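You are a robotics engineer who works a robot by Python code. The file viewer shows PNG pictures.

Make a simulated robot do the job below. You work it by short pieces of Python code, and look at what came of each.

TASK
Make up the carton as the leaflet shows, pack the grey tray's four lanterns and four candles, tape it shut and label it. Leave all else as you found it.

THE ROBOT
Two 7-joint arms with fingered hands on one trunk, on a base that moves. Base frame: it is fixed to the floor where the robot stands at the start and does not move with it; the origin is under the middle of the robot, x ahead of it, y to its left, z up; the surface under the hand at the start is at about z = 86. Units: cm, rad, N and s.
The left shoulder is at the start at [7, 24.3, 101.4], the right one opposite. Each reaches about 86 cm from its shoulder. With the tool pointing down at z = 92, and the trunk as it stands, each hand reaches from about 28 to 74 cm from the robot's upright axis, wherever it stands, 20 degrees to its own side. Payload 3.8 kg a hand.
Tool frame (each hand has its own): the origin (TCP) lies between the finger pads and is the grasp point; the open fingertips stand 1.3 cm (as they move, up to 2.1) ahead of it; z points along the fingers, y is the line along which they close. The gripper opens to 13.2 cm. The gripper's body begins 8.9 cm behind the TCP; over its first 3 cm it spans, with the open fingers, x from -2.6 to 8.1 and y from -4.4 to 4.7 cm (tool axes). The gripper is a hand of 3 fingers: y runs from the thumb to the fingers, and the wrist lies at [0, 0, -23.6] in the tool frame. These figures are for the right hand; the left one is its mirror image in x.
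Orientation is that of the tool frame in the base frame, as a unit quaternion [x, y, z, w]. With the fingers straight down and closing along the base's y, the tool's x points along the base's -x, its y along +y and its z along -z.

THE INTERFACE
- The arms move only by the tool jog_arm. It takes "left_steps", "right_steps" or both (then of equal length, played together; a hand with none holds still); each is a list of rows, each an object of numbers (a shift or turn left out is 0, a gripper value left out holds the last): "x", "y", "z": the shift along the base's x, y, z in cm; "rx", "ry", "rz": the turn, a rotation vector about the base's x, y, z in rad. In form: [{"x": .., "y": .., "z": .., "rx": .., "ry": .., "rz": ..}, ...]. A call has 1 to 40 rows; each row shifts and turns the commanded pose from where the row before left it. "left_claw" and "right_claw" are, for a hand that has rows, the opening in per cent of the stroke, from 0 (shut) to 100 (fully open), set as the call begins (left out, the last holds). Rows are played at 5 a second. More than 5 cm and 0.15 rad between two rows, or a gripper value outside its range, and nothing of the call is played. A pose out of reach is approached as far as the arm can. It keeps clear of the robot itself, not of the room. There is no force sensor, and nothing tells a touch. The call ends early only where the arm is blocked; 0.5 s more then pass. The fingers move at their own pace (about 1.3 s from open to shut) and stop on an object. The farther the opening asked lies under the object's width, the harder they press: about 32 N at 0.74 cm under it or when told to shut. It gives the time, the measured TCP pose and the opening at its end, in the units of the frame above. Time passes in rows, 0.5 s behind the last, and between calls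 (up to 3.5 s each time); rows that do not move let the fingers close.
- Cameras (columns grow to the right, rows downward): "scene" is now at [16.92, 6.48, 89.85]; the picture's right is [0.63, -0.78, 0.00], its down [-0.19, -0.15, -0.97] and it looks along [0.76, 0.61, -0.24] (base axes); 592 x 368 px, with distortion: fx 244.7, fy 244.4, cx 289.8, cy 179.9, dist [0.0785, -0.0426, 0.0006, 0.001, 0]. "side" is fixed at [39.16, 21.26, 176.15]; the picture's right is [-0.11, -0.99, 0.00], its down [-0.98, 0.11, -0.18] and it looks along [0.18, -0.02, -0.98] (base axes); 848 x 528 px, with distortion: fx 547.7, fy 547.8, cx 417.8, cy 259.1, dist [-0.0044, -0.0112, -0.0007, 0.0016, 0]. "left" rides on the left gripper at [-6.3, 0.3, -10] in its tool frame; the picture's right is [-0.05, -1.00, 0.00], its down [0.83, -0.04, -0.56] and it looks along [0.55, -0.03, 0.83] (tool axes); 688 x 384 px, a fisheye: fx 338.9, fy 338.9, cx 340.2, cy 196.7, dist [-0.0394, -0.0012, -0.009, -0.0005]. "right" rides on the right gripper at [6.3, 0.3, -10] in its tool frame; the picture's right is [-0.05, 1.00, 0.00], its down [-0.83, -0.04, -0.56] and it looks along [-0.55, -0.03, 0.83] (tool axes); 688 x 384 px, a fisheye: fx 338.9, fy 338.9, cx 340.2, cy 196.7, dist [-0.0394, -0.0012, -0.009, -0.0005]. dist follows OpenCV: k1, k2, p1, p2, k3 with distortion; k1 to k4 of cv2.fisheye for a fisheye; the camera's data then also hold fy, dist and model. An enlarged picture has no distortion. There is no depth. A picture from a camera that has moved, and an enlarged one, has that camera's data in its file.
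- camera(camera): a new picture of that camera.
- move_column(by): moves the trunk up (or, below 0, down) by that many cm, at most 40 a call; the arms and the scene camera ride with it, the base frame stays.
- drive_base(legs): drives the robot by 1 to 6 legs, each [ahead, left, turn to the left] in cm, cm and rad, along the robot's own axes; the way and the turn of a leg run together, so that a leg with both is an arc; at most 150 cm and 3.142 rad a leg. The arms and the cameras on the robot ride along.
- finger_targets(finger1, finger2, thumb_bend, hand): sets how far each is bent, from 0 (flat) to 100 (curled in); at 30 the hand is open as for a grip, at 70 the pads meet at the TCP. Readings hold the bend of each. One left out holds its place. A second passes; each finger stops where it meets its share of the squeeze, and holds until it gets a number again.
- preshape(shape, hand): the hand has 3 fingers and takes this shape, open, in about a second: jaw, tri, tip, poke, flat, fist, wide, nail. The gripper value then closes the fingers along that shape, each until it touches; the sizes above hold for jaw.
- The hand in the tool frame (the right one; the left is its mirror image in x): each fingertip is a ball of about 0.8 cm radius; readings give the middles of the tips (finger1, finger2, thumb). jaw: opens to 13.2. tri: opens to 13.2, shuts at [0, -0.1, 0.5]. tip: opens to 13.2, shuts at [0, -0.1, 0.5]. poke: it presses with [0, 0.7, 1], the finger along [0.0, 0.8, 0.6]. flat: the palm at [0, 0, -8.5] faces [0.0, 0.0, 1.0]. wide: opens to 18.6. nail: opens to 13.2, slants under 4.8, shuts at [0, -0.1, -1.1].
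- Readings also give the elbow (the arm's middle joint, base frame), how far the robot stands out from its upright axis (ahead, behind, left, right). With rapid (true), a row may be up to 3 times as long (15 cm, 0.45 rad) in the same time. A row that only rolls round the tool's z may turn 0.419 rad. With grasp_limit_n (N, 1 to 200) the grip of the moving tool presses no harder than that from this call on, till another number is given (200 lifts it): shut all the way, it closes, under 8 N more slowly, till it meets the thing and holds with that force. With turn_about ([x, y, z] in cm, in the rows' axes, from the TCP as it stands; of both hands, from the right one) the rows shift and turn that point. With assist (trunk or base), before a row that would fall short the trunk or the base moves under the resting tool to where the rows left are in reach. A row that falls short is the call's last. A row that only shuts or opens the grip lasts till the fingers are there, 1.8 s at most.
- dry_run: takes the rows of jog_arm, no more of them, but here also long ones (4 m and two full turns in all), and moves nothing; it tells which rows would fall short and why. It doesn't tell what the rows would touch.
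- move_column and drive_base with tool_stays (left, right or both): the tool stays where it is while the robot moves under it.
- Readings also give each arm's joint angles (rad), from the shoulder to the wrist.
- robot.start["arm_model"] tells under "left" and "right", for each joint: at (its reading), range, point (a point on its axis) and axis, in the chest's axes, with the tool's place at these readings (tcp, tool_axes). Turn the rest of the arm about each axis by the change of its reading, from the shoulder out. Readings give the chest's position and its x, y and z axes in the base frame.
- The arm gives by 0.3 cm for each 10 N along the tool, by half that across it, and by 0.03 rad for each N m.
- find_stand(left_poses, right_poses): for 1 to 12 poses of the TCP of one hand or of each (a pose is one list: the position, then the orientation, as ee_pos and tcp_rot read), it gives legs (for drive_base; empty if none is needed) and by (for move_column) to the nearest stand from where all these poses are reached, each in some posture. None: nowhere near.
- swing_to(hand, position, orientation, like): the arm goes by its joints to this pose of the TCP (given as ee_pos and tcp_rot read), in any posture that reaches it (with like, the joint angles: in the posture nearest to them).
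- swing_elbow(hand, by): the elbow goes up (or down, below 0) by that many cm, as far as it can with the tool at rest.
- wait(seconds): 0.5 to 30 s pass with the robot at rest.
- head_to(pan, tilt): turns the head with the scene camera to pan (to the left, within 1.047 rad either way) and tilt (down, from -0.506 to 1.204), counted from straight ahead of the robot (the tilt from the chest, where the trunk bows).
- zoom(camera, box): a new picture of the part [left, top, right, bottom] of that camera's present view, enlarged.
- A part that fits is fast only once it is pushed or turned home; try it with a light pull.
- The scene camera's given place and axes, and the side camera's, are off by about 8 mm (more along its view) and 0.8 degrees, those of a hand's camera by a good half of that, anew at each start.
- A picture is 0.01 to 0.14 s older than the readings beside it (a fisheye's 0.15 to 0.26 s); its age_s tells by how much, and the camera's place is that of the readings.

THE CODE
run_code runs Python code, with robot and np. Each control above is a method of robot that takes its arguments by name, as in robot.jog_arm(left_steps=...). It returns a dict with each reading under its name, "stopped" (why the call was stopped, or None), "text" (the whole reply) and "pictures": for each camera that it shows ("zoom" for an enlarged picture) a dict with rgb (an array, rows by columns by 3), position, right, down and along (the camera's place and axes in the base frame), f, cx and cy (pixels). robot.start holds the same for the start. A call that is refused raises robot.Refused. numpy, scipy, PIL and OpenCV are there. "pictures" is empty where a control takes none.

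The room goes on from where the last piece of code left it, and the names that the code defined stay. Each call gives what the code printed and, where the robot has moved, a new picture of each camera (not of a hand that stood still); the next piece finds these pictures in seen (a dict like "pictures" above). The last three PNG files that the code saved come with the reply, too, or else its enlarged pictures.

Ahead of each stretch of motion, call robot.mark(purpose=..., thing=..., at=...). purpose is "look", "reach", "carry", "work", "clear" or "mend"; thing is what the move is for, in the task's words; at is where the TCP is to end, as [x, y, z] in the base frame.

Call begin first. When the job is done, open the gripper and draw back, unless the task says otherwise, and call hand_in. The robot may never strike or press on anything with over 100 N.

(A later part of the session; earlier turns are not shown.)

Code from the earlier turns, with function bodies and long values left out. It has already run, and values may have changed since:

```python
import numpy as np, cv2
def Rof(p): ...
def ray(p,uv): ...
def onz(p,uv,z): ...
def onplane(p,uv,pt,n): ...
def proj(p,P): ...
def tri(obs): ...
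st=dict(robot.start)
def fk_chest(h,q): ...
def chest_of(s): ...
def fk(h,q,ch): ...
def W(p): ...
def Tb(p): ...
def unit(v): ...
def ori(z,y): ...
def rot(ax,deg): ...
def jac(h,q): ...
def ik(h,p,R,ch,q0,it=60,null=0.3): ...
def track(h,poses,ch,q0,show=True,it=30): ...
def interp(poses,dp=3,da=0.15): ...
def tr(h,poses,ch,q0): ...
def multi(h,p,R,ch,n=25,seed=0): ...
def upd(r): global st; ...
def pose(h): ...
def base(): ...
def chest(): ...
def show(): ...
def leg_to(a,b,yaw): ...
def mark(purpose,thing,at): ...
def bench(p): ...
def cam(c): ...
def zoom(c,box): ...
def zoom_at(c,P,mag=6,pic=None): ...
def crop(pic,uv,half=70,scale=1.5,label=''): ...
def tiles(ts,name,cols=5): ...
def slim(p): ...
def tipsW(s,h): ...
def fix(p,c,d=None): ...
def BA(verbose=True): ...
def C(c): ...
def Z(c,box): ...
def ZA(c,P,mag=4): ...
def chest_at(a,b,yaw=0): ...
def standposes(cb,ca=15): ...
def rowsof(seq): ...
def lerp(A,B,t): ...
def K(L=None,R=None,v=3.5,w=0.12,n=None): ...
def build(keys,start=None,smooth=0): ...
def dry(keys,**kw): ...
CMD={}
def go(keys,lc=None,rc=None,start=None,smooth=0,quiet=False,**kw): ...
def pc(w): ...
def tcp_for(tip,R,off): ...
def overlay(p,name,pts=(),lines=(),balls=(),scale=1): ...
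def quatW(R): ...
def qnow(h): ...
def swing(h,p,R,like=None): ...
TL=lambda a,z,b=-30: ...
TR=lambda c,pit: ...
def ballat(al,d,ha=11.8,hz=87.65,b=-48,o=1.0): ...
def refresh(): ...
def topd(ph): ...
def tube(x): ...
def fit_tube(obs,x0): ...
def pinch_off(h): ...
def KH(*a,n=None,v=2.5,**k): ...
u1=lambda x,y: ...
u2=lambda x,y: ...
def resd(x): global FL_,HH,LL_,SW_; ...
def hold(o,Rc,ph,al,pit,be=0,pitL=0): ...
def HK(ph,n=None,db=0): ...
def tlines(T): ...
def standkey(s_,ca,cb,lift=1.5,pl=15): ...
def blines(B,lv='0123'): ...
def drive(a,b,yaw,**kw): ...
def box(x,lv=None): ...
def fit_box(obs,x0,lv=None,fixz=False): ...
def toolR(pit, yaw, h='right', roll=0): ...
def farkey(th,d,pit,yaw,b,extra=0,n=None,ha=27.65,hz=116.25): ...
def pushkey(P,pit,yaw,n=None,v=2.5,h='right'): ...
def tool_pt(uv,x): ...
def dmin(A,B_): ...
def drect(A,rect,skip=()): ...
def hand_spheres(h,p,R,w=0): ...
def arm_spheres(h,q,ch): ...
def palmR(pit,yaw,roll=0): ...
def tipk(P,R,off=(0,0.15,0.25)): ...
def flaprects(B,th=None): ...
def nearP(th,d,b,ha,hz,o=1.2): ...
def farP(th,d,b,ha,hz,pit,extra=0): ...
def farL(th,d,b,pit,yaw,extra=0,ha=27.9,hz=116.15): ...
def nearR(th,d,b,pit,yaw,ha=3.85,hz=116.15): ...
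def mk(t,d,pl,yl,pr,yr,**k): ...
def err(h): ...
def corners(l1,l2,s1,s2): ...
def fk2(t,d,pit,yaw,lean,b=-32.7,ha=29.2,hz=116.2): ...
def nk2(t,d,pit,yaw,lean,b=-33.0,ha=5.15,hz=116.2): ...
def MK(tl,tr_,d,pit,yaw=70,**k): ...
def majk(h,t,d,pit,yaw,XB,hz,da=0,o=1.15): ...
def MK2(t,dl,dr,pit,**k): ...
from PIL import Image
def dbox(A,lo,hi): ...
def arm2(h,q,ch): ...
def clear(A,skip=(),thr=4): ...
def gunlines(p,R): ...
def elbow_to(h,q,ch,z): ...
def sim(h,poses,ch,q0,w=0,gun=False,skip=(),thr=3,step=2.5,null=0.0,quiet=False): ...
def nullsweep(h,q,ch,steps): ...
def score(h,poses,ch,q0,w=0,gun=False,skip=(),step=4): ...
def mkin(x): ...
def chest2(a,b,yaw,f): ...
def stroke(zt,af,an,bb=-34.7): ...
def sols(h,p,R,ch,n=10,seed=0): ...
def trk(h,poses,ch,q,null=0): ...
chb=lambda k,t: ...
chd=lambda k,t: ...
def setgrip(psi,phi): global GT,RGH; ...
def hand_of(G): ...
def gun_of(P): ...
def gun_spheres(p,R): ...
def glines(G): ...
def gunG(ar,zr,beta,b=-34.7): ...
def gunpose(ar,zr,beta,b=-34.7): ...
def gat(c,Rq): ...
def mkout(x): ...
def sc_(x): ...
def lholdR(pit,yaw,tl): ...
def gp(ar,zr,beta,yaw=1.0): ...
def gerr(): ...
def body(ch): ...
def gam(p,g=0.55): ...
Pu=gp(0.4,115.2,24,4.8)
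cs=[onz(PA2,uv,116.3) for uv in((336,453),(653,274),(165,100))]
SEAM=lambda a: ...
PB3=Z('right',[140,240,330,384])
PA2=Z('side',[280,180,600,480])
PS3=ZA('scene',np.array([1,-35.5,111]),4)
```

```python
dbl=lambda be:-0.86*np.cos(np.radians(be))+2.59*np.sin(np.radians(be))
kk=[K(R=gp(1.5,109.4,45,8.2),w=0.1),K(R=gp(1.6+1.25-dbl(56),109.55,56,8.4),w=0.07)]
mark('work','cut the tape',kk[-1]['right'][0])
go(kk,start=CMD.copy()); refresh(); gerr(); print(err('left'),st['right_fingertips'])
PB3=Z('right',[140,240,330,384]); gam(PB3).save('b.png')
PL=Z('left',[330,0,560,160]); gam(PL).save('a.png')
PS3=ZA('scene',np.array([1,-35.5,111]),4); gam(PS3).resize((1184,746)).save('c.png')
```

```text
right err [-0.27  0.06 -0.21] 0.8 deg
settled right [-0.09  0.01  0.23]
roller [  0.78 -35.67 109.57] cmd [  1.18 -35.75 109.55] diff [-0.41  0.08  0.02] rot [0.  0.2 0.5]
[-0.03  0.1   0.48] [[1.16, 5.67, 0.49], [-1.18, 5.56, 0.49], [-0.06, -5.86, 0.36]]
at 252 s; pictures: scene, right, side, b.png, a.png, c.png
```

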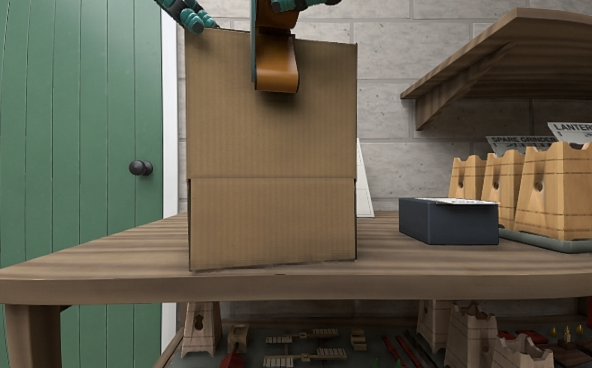

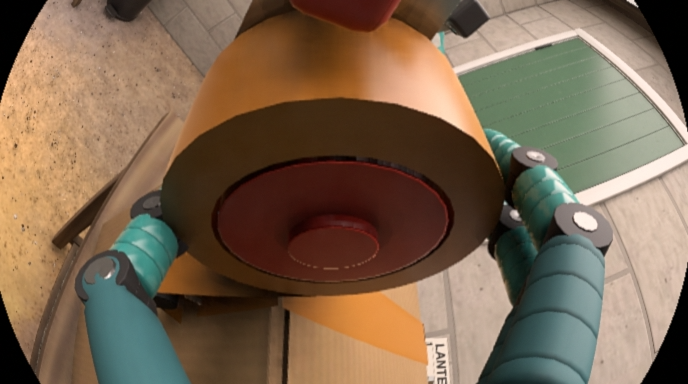

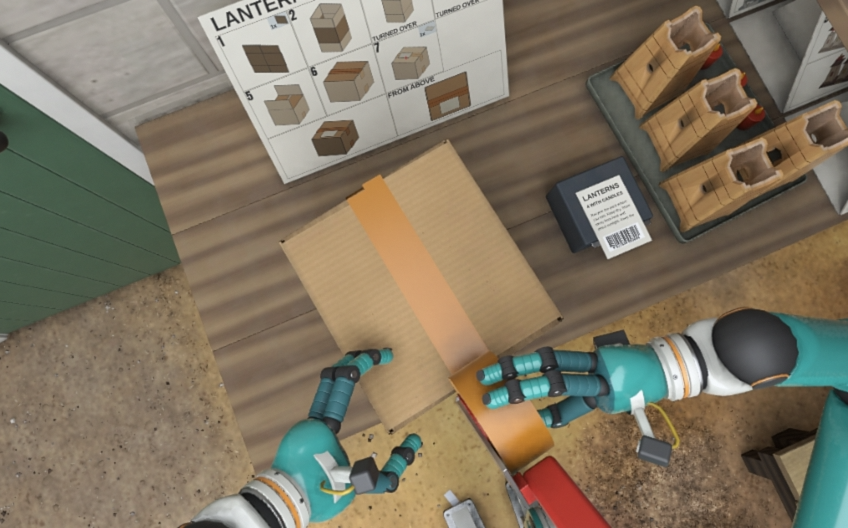

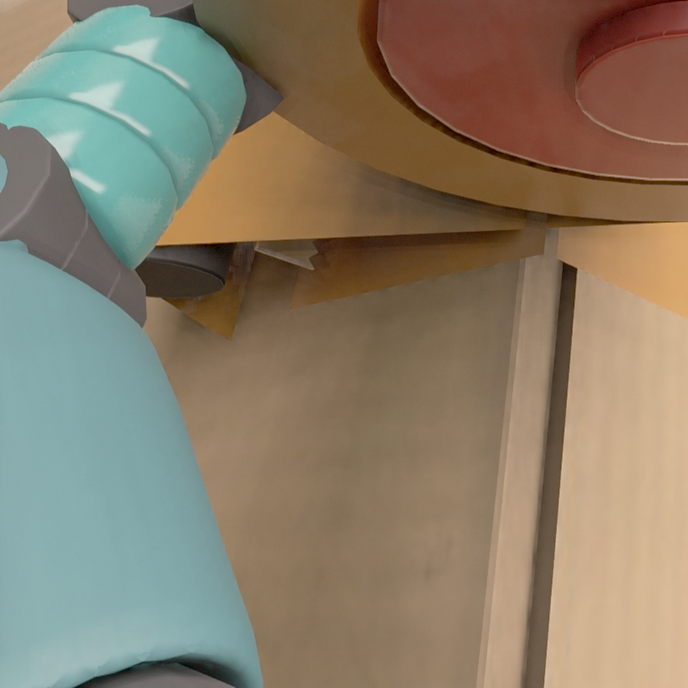

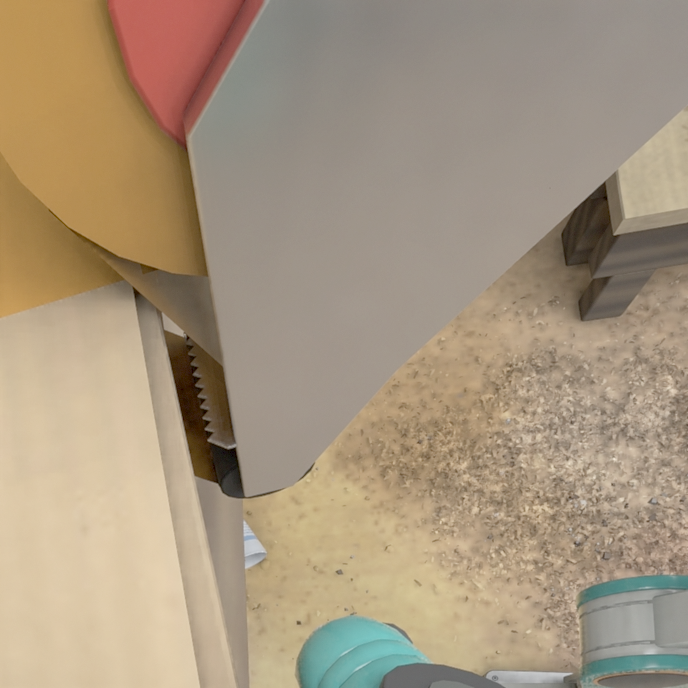

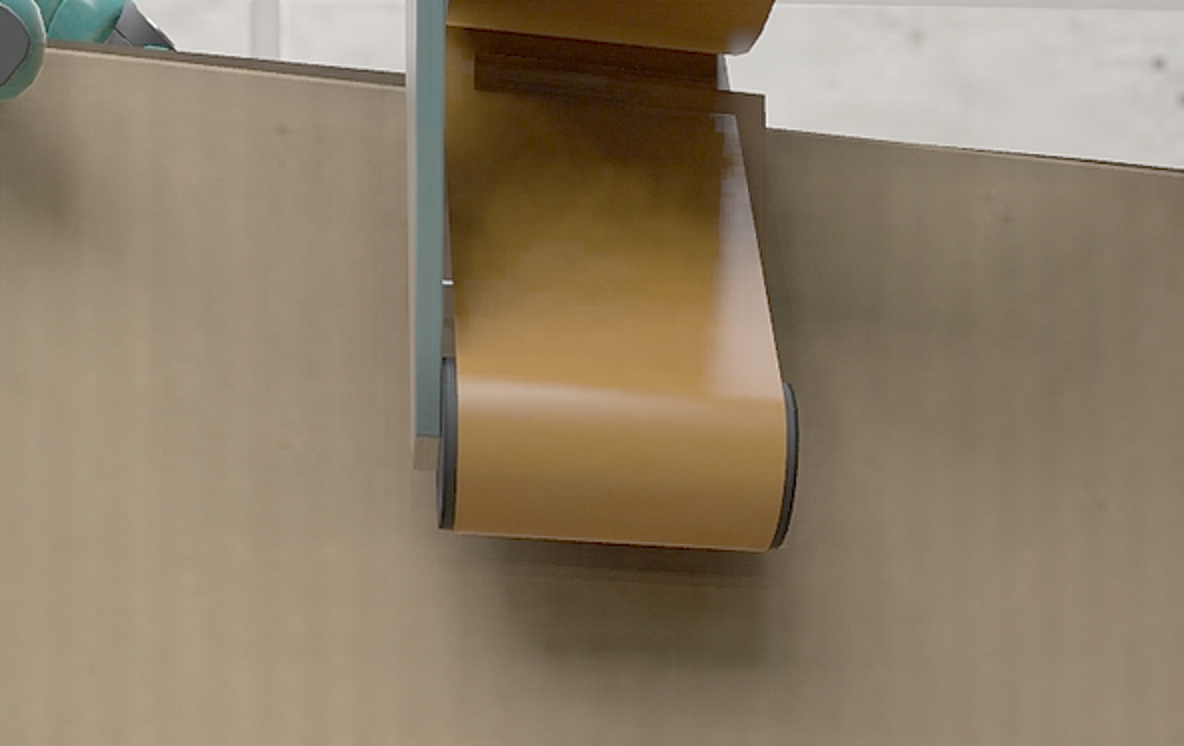

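```python
PA2=Z('side',[260,120,600,460]); PS=C('side')
Gn=gun_of(pose('right'))
for z in (115.6,116.3):
    cs=[onz(PS,uv,z) for uv in((391,433),(562.5,320),(280,241),(447,140))]; print(z,cs, np.degrees(np.arctan2(cs[1][0]-cs[0][0],cs[0][1]-cs[1][1])))
PSC=C('scene')
print(tri([(PS,(562.5,320)),(PSC,(357,43))]),tri([(PS,(391,433)),(PSC,(185.5,24))]))
edge=[(cs[0],cs[1])]
PL=C('left'); PL2=Z('left',[330,0,560,160]); pp=dict(PL2); pp['rgb']=np.array(gam(PL2)); overlay(pp,'a.png',lines=glines(Gn)+edge,scale=1.5)
pp=dict(PB3); pp['rgb']=np.array(gam(PB3)); overlay(pp,'b.png',lines=glines(Gn)+edge,scale=1.5)
overlay(PS3,'c.png',lines=glines(Gn)+edge,scale=2)
print(Gn[0]+Gn[1]@[10.4,5.9,0],Gn[0]+Gn[1]@[0.86,2.59,0])
```

```text
115.6 [array([  1.27, -24.94, 115.6 ]), array([  5.31, -47.  , 115.6 ]), array([ 25.51, -20.99, 115.6 ]), array([ 29.6 , -43.26, 115.6 ])] 10.383878875011682
116.3 [array([  1.34, -25.  , 116.3 ]), array([  5.34, -46.8 , 116.3 ]), array([ 25.3 , -21.09, 116.3 ]), array([ 29.35, -43.11, 116.3 ])] 10.383878875011684
(array([  5.33, -46.8 , 116.49]), [0.05, 0.05]) (array([  1.33, -24.96, 116.42]), [0.06, 0.06])
[ -0.1  -35.82 121.49] [  2.43 -35.41 111.72]
at 252 s; pictures: a.png, b.png, c.png
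```

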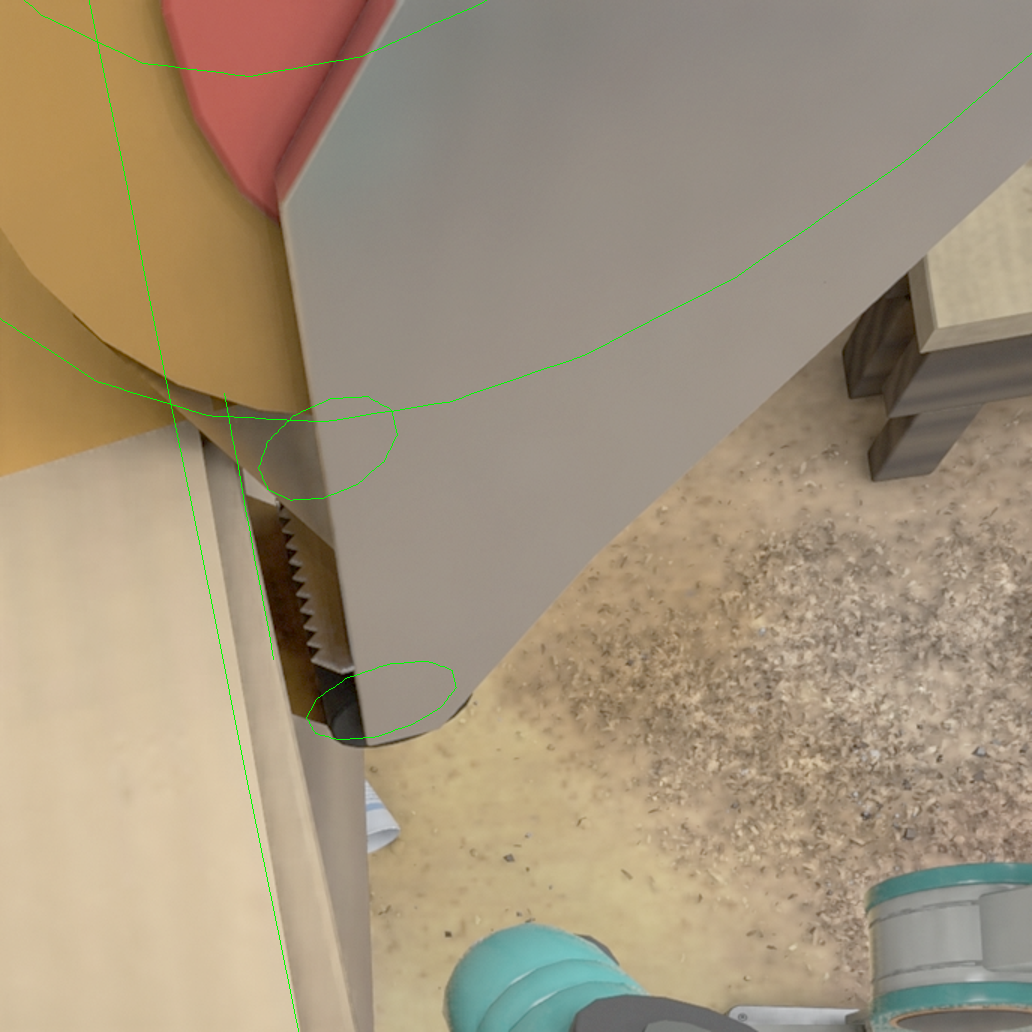

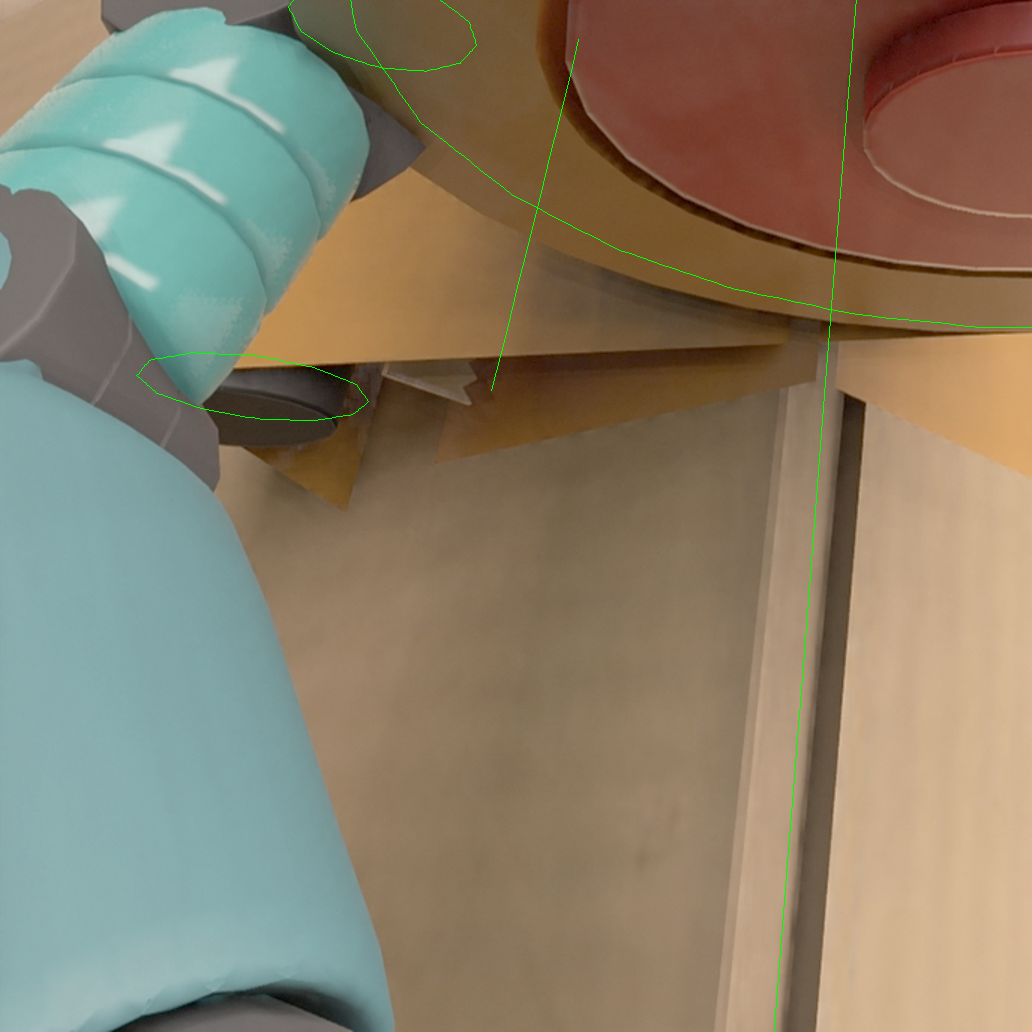

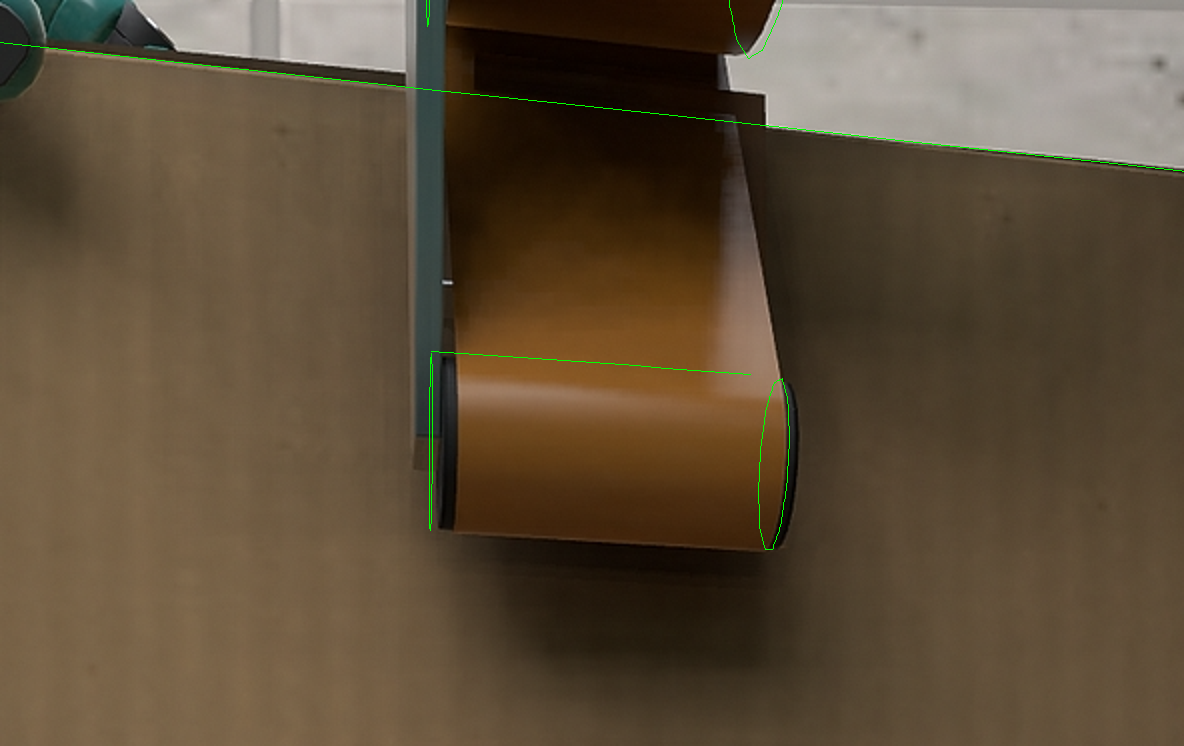

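```python
SEAM=lambda a:-35.5
kk=[K(R=gp(1.2,108.6,47,10.2),v=1,w=0.08),K(R=gp(1.65,106.4,42.5,10.4),v=0.8,w=0.08)]
mark('work','cut the tape',kk[-1]['right'][0])
go(kk,start=CMD.copy()); refresh(); gerr(); print(err('left'),st['right_fingertips'])
def look3():
    global PB3,PL2,PS3
    PB3=Z('right',[140,240,330,384]); gam(PB3).save('b.png')
    PL2=Z('left',[330,0,560,160]); gam(PL2).save('a.png')
    PS3=ZA('scene',np.array([1,-35.5,111]),4); gam(PS3).resize((1184,746)).save('c.png')
look3()
```

```text
right err [-0.13  0.13 -0.18] 0.5 deg
settled left [-0.17  0.06 -0.11]
settled right [0.12 0.01 0.28]
roller [  1.72 -35.34 106.53] cmd [  1.65 -35.5  106.4 ] diff [0.07 0.16 0.13] rot [ 0.1 -0.4  0.1]
[0.01 0.1  0.39] [[1.16, 5.67, 0.49], [-1.18, 5.56, 0.49], [-0.06, -5.86, 0.36]]
at 253 s; pictures: scene, right, side, b.png, a.png, c.png
```

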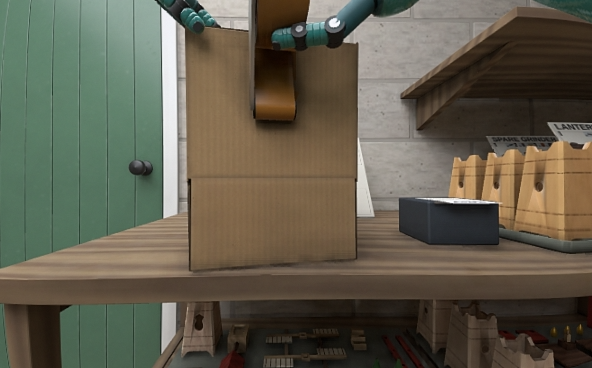

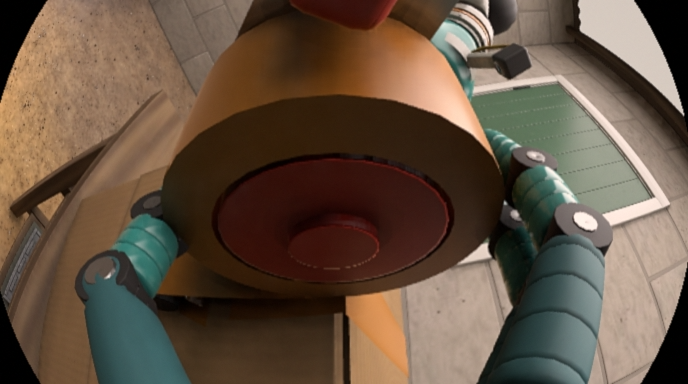

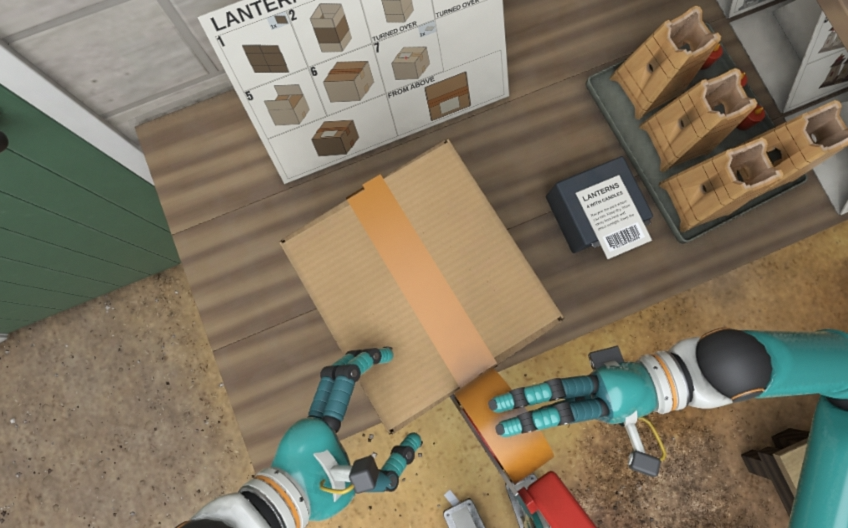

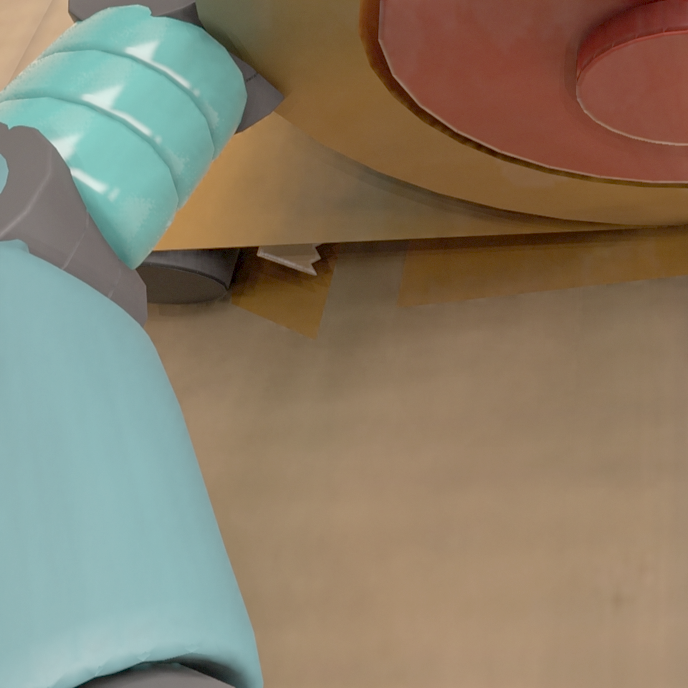

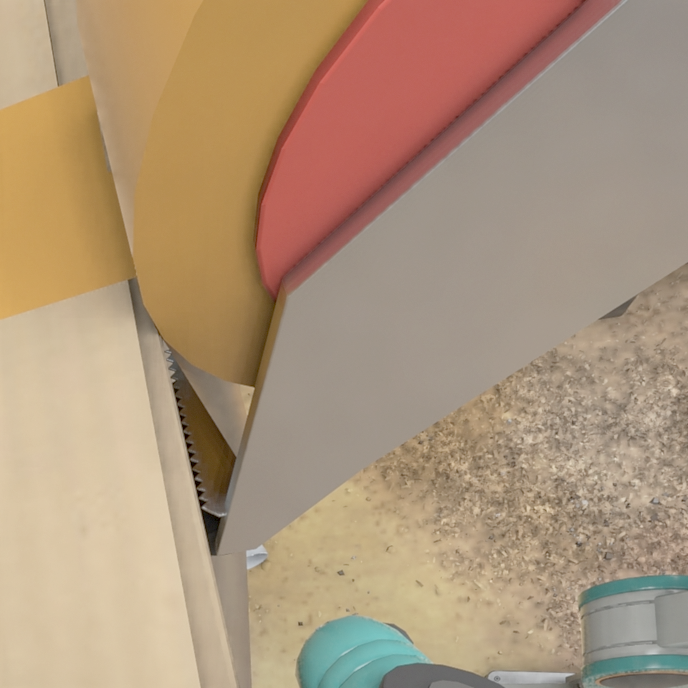

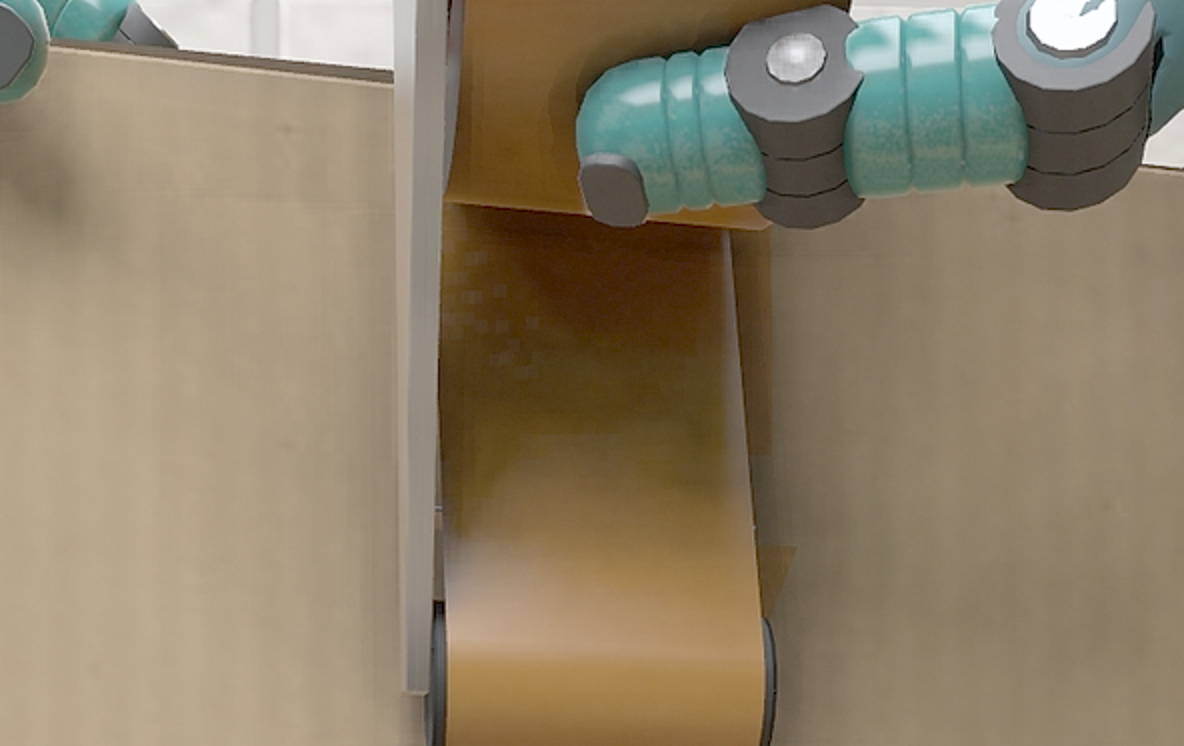

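```python
kk=[K(R=gp(1.85,105.1,44,10.4),n=2)]
go(kk,start=CMD.copy()); refresh(); gerr(); print(err('left'),st['right_fingertips']); look3()
```

```text
right err [-0.22  0.04 -0.24] 1.1 deg
settled right [-0.06 -0.02  0.24]
roller [  1.77 -35.43 105.16] cmd [  1.85 -35.5  105.1 ] diff [-0.08  0.07  0.06] rot [ 0.1 -1.   0.4]
[ 0.05 -0.01  0.56] [[1.16, 5.67, 0.49], [-1.25, 5.71, 0.54], [-0.06, -5.86, 0.36]]
at 254 s; pictures: scene, right, side, b.png, a.png, c.png
```

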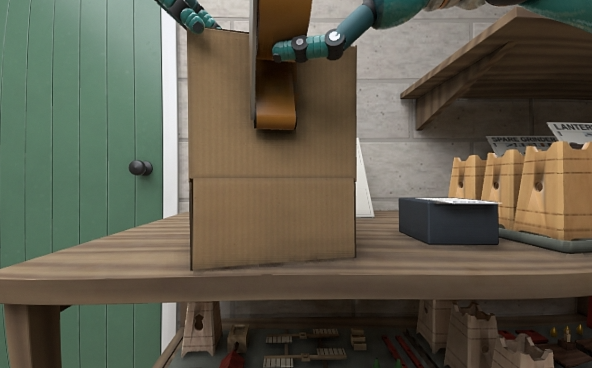

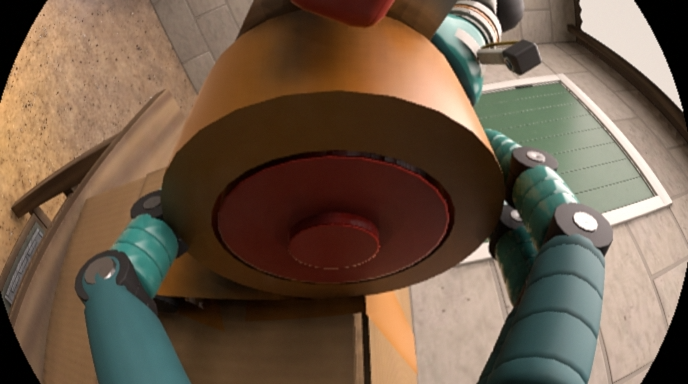

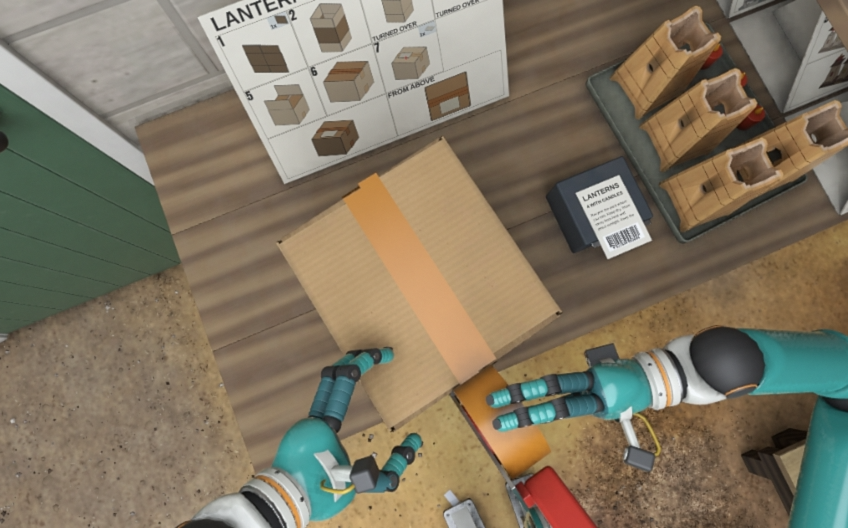

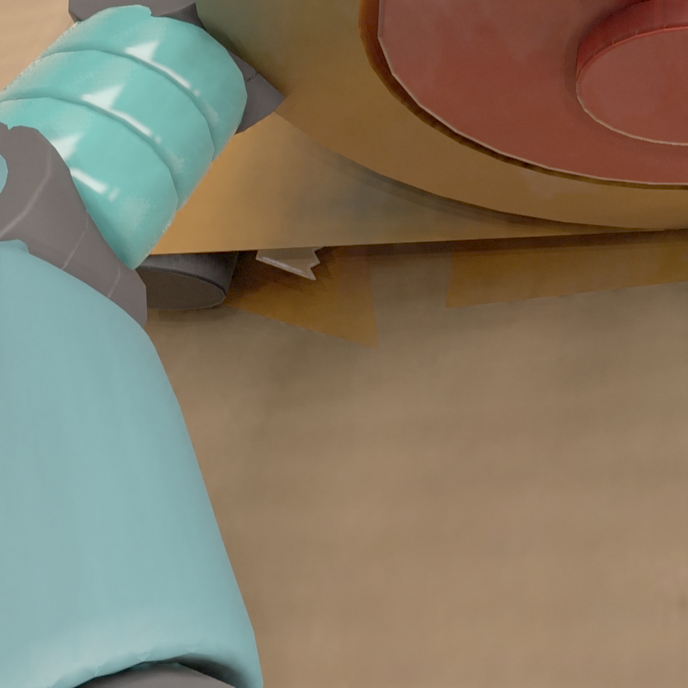

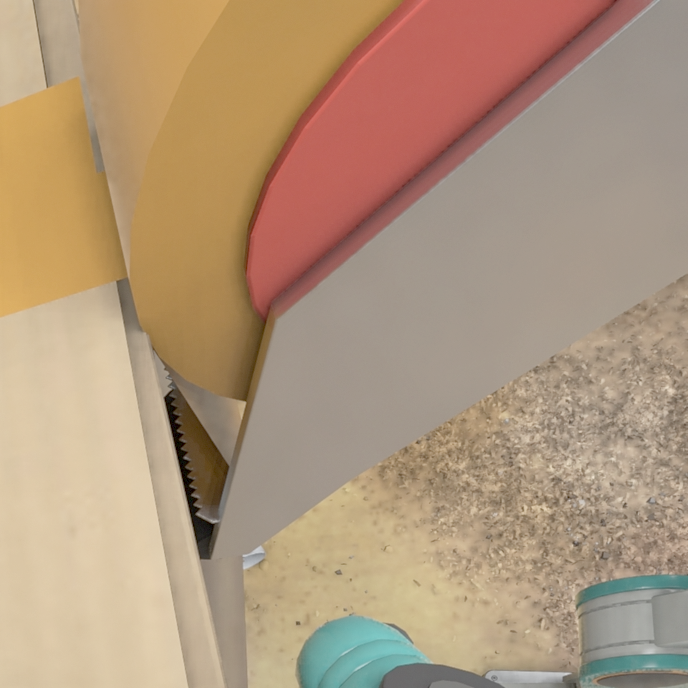

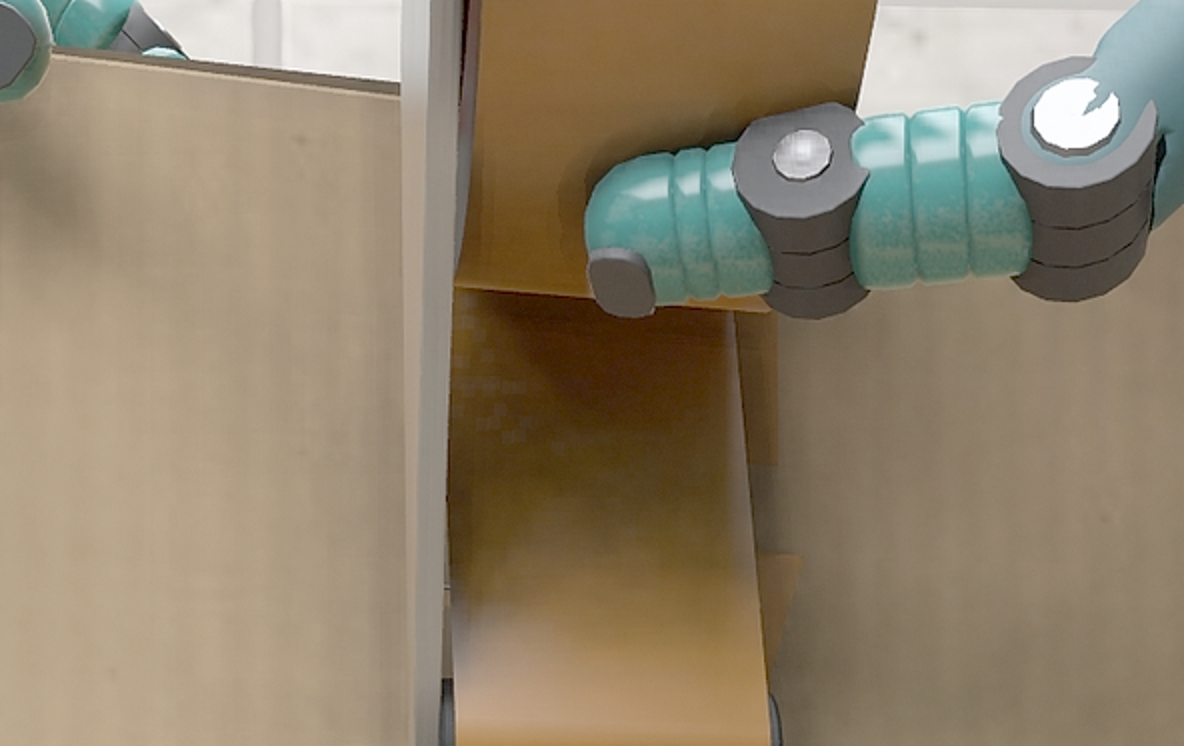

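```python
PS=C('side'); cs=[onz(PS,uv,116.3) for uv in((392,430),(561,313.5))]; yw=np.degrees(np.arctan2(cs[1][0]-cs[0][0],cs[0][1]-cs[1][1])); aw=np.interp(35.6,[-cs[0][1],-cs[1][1]],[cs[0][0],cs[1][0]]); print(cs,yw,aw)
SEAM=lambda a:-35.7
kk=[K(R=gp(aw-1.6,103.0,41.5,yw),n=2)]
go(kk,start=CMD.copy()); refresh(); gerr(); print(err('left'),st['right_fingertips']); look3()
```

```text
[array([  1.59, -25.21, 116.3 ]), array([  6.05, -46.95, 116.3 ])] 11.593908462244839 3.717751396529521
right err [-0.05  0.13 -0.27] 0.5 deg
roller [  2.14 -35.47 102.88] cmd [  2.12 -35.7  103.  ] diff [ 0.02  0.23 -0.12] rot [-0.  -0.4  0.1]
[ 0.04 -0.02  0.57] [[1.16, 5.67, 0.49], [-1.23, 5.61, 0.51], [-0.06, -5.86, 0.36]]
at 255 s; pictures: scene, right, side, b.png, a.png, c.png
```

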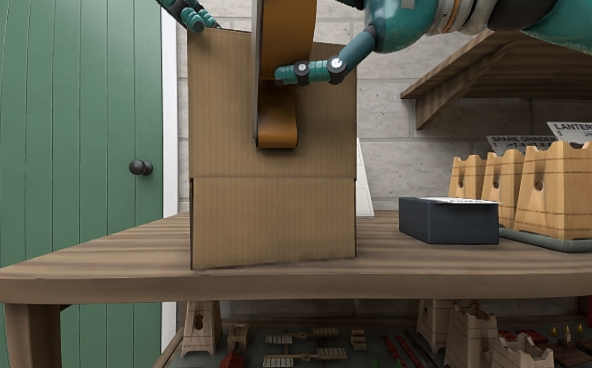

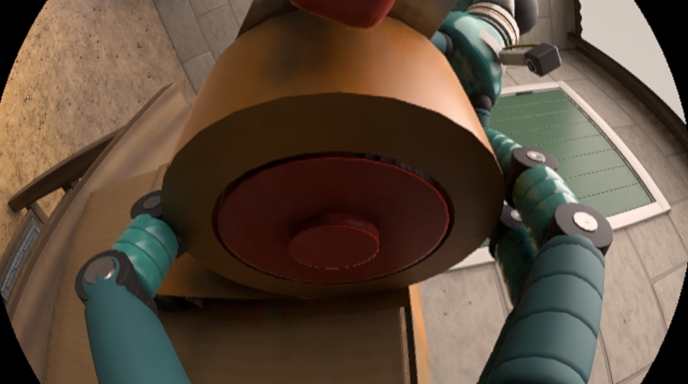

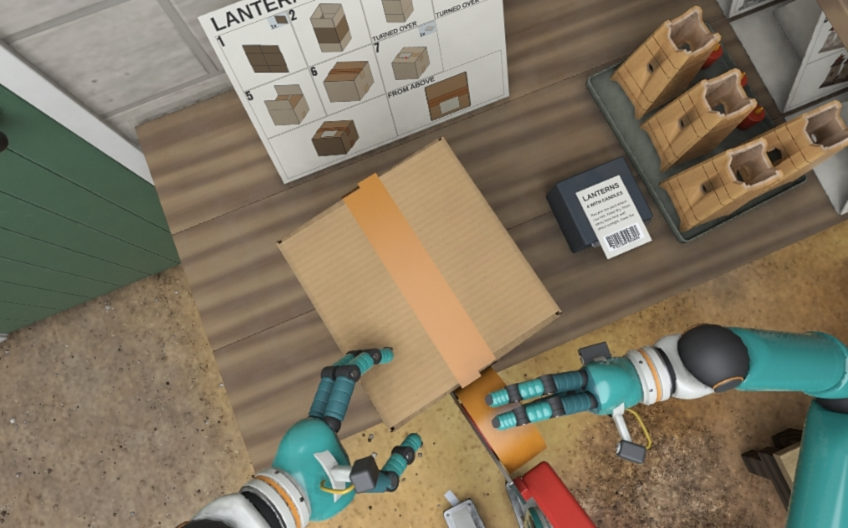

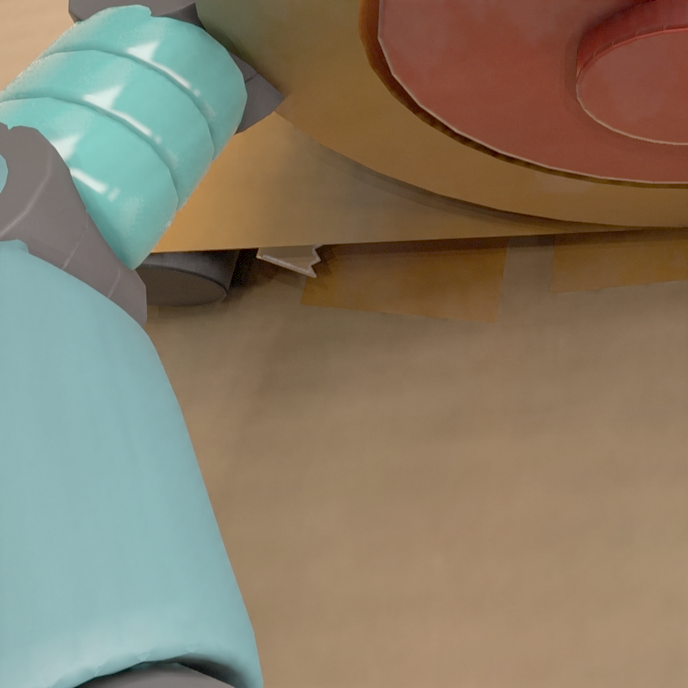

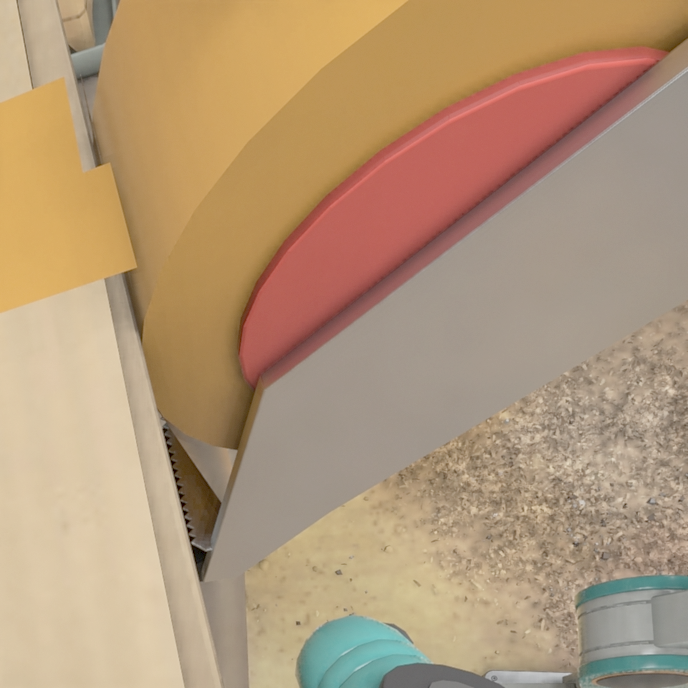

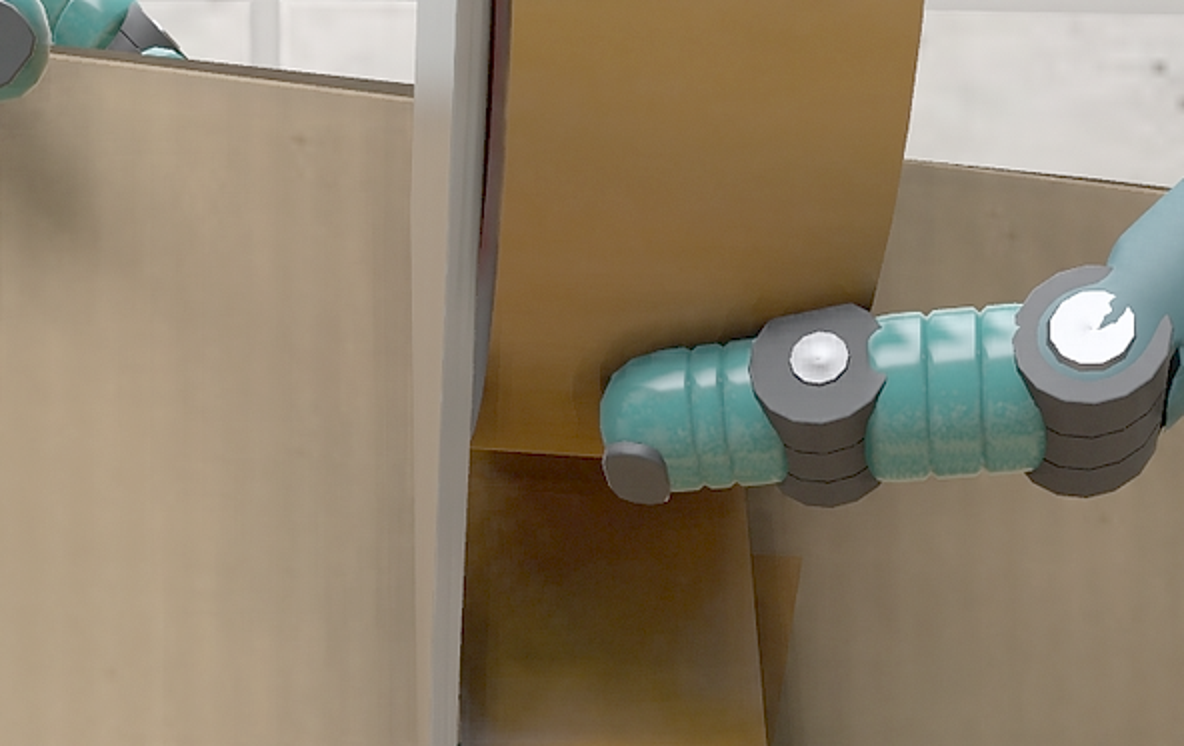

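```python
kk=[K(R=gp(aw-3.1,103.3,43,yw),n=2)]
go(kk,start=CMD.copy()); refresh(); gerr(); print(err('left'),st['right_fingertips']); look3()
```

```text
right err [ 0.01  0.29 -0.31] 0.4 deg
settled right [-0.05 -0.17  0.1 ]
roller [  0.62 -35.55 103.1 ] cmd [  0.62 -35.7  103.3 ] diff [ 0.    0.15 -0.2 ] rot [ 0.1 -0.2  0. ]
[0.08 0.   0.54] [[1.16, 5.67, 0.49], [-1.25, 5.79, 0.51], [-0.06, -5.86, 0.36]]
at 256 s; pictures: scene, right, side, b.png, a.png, c.png
```

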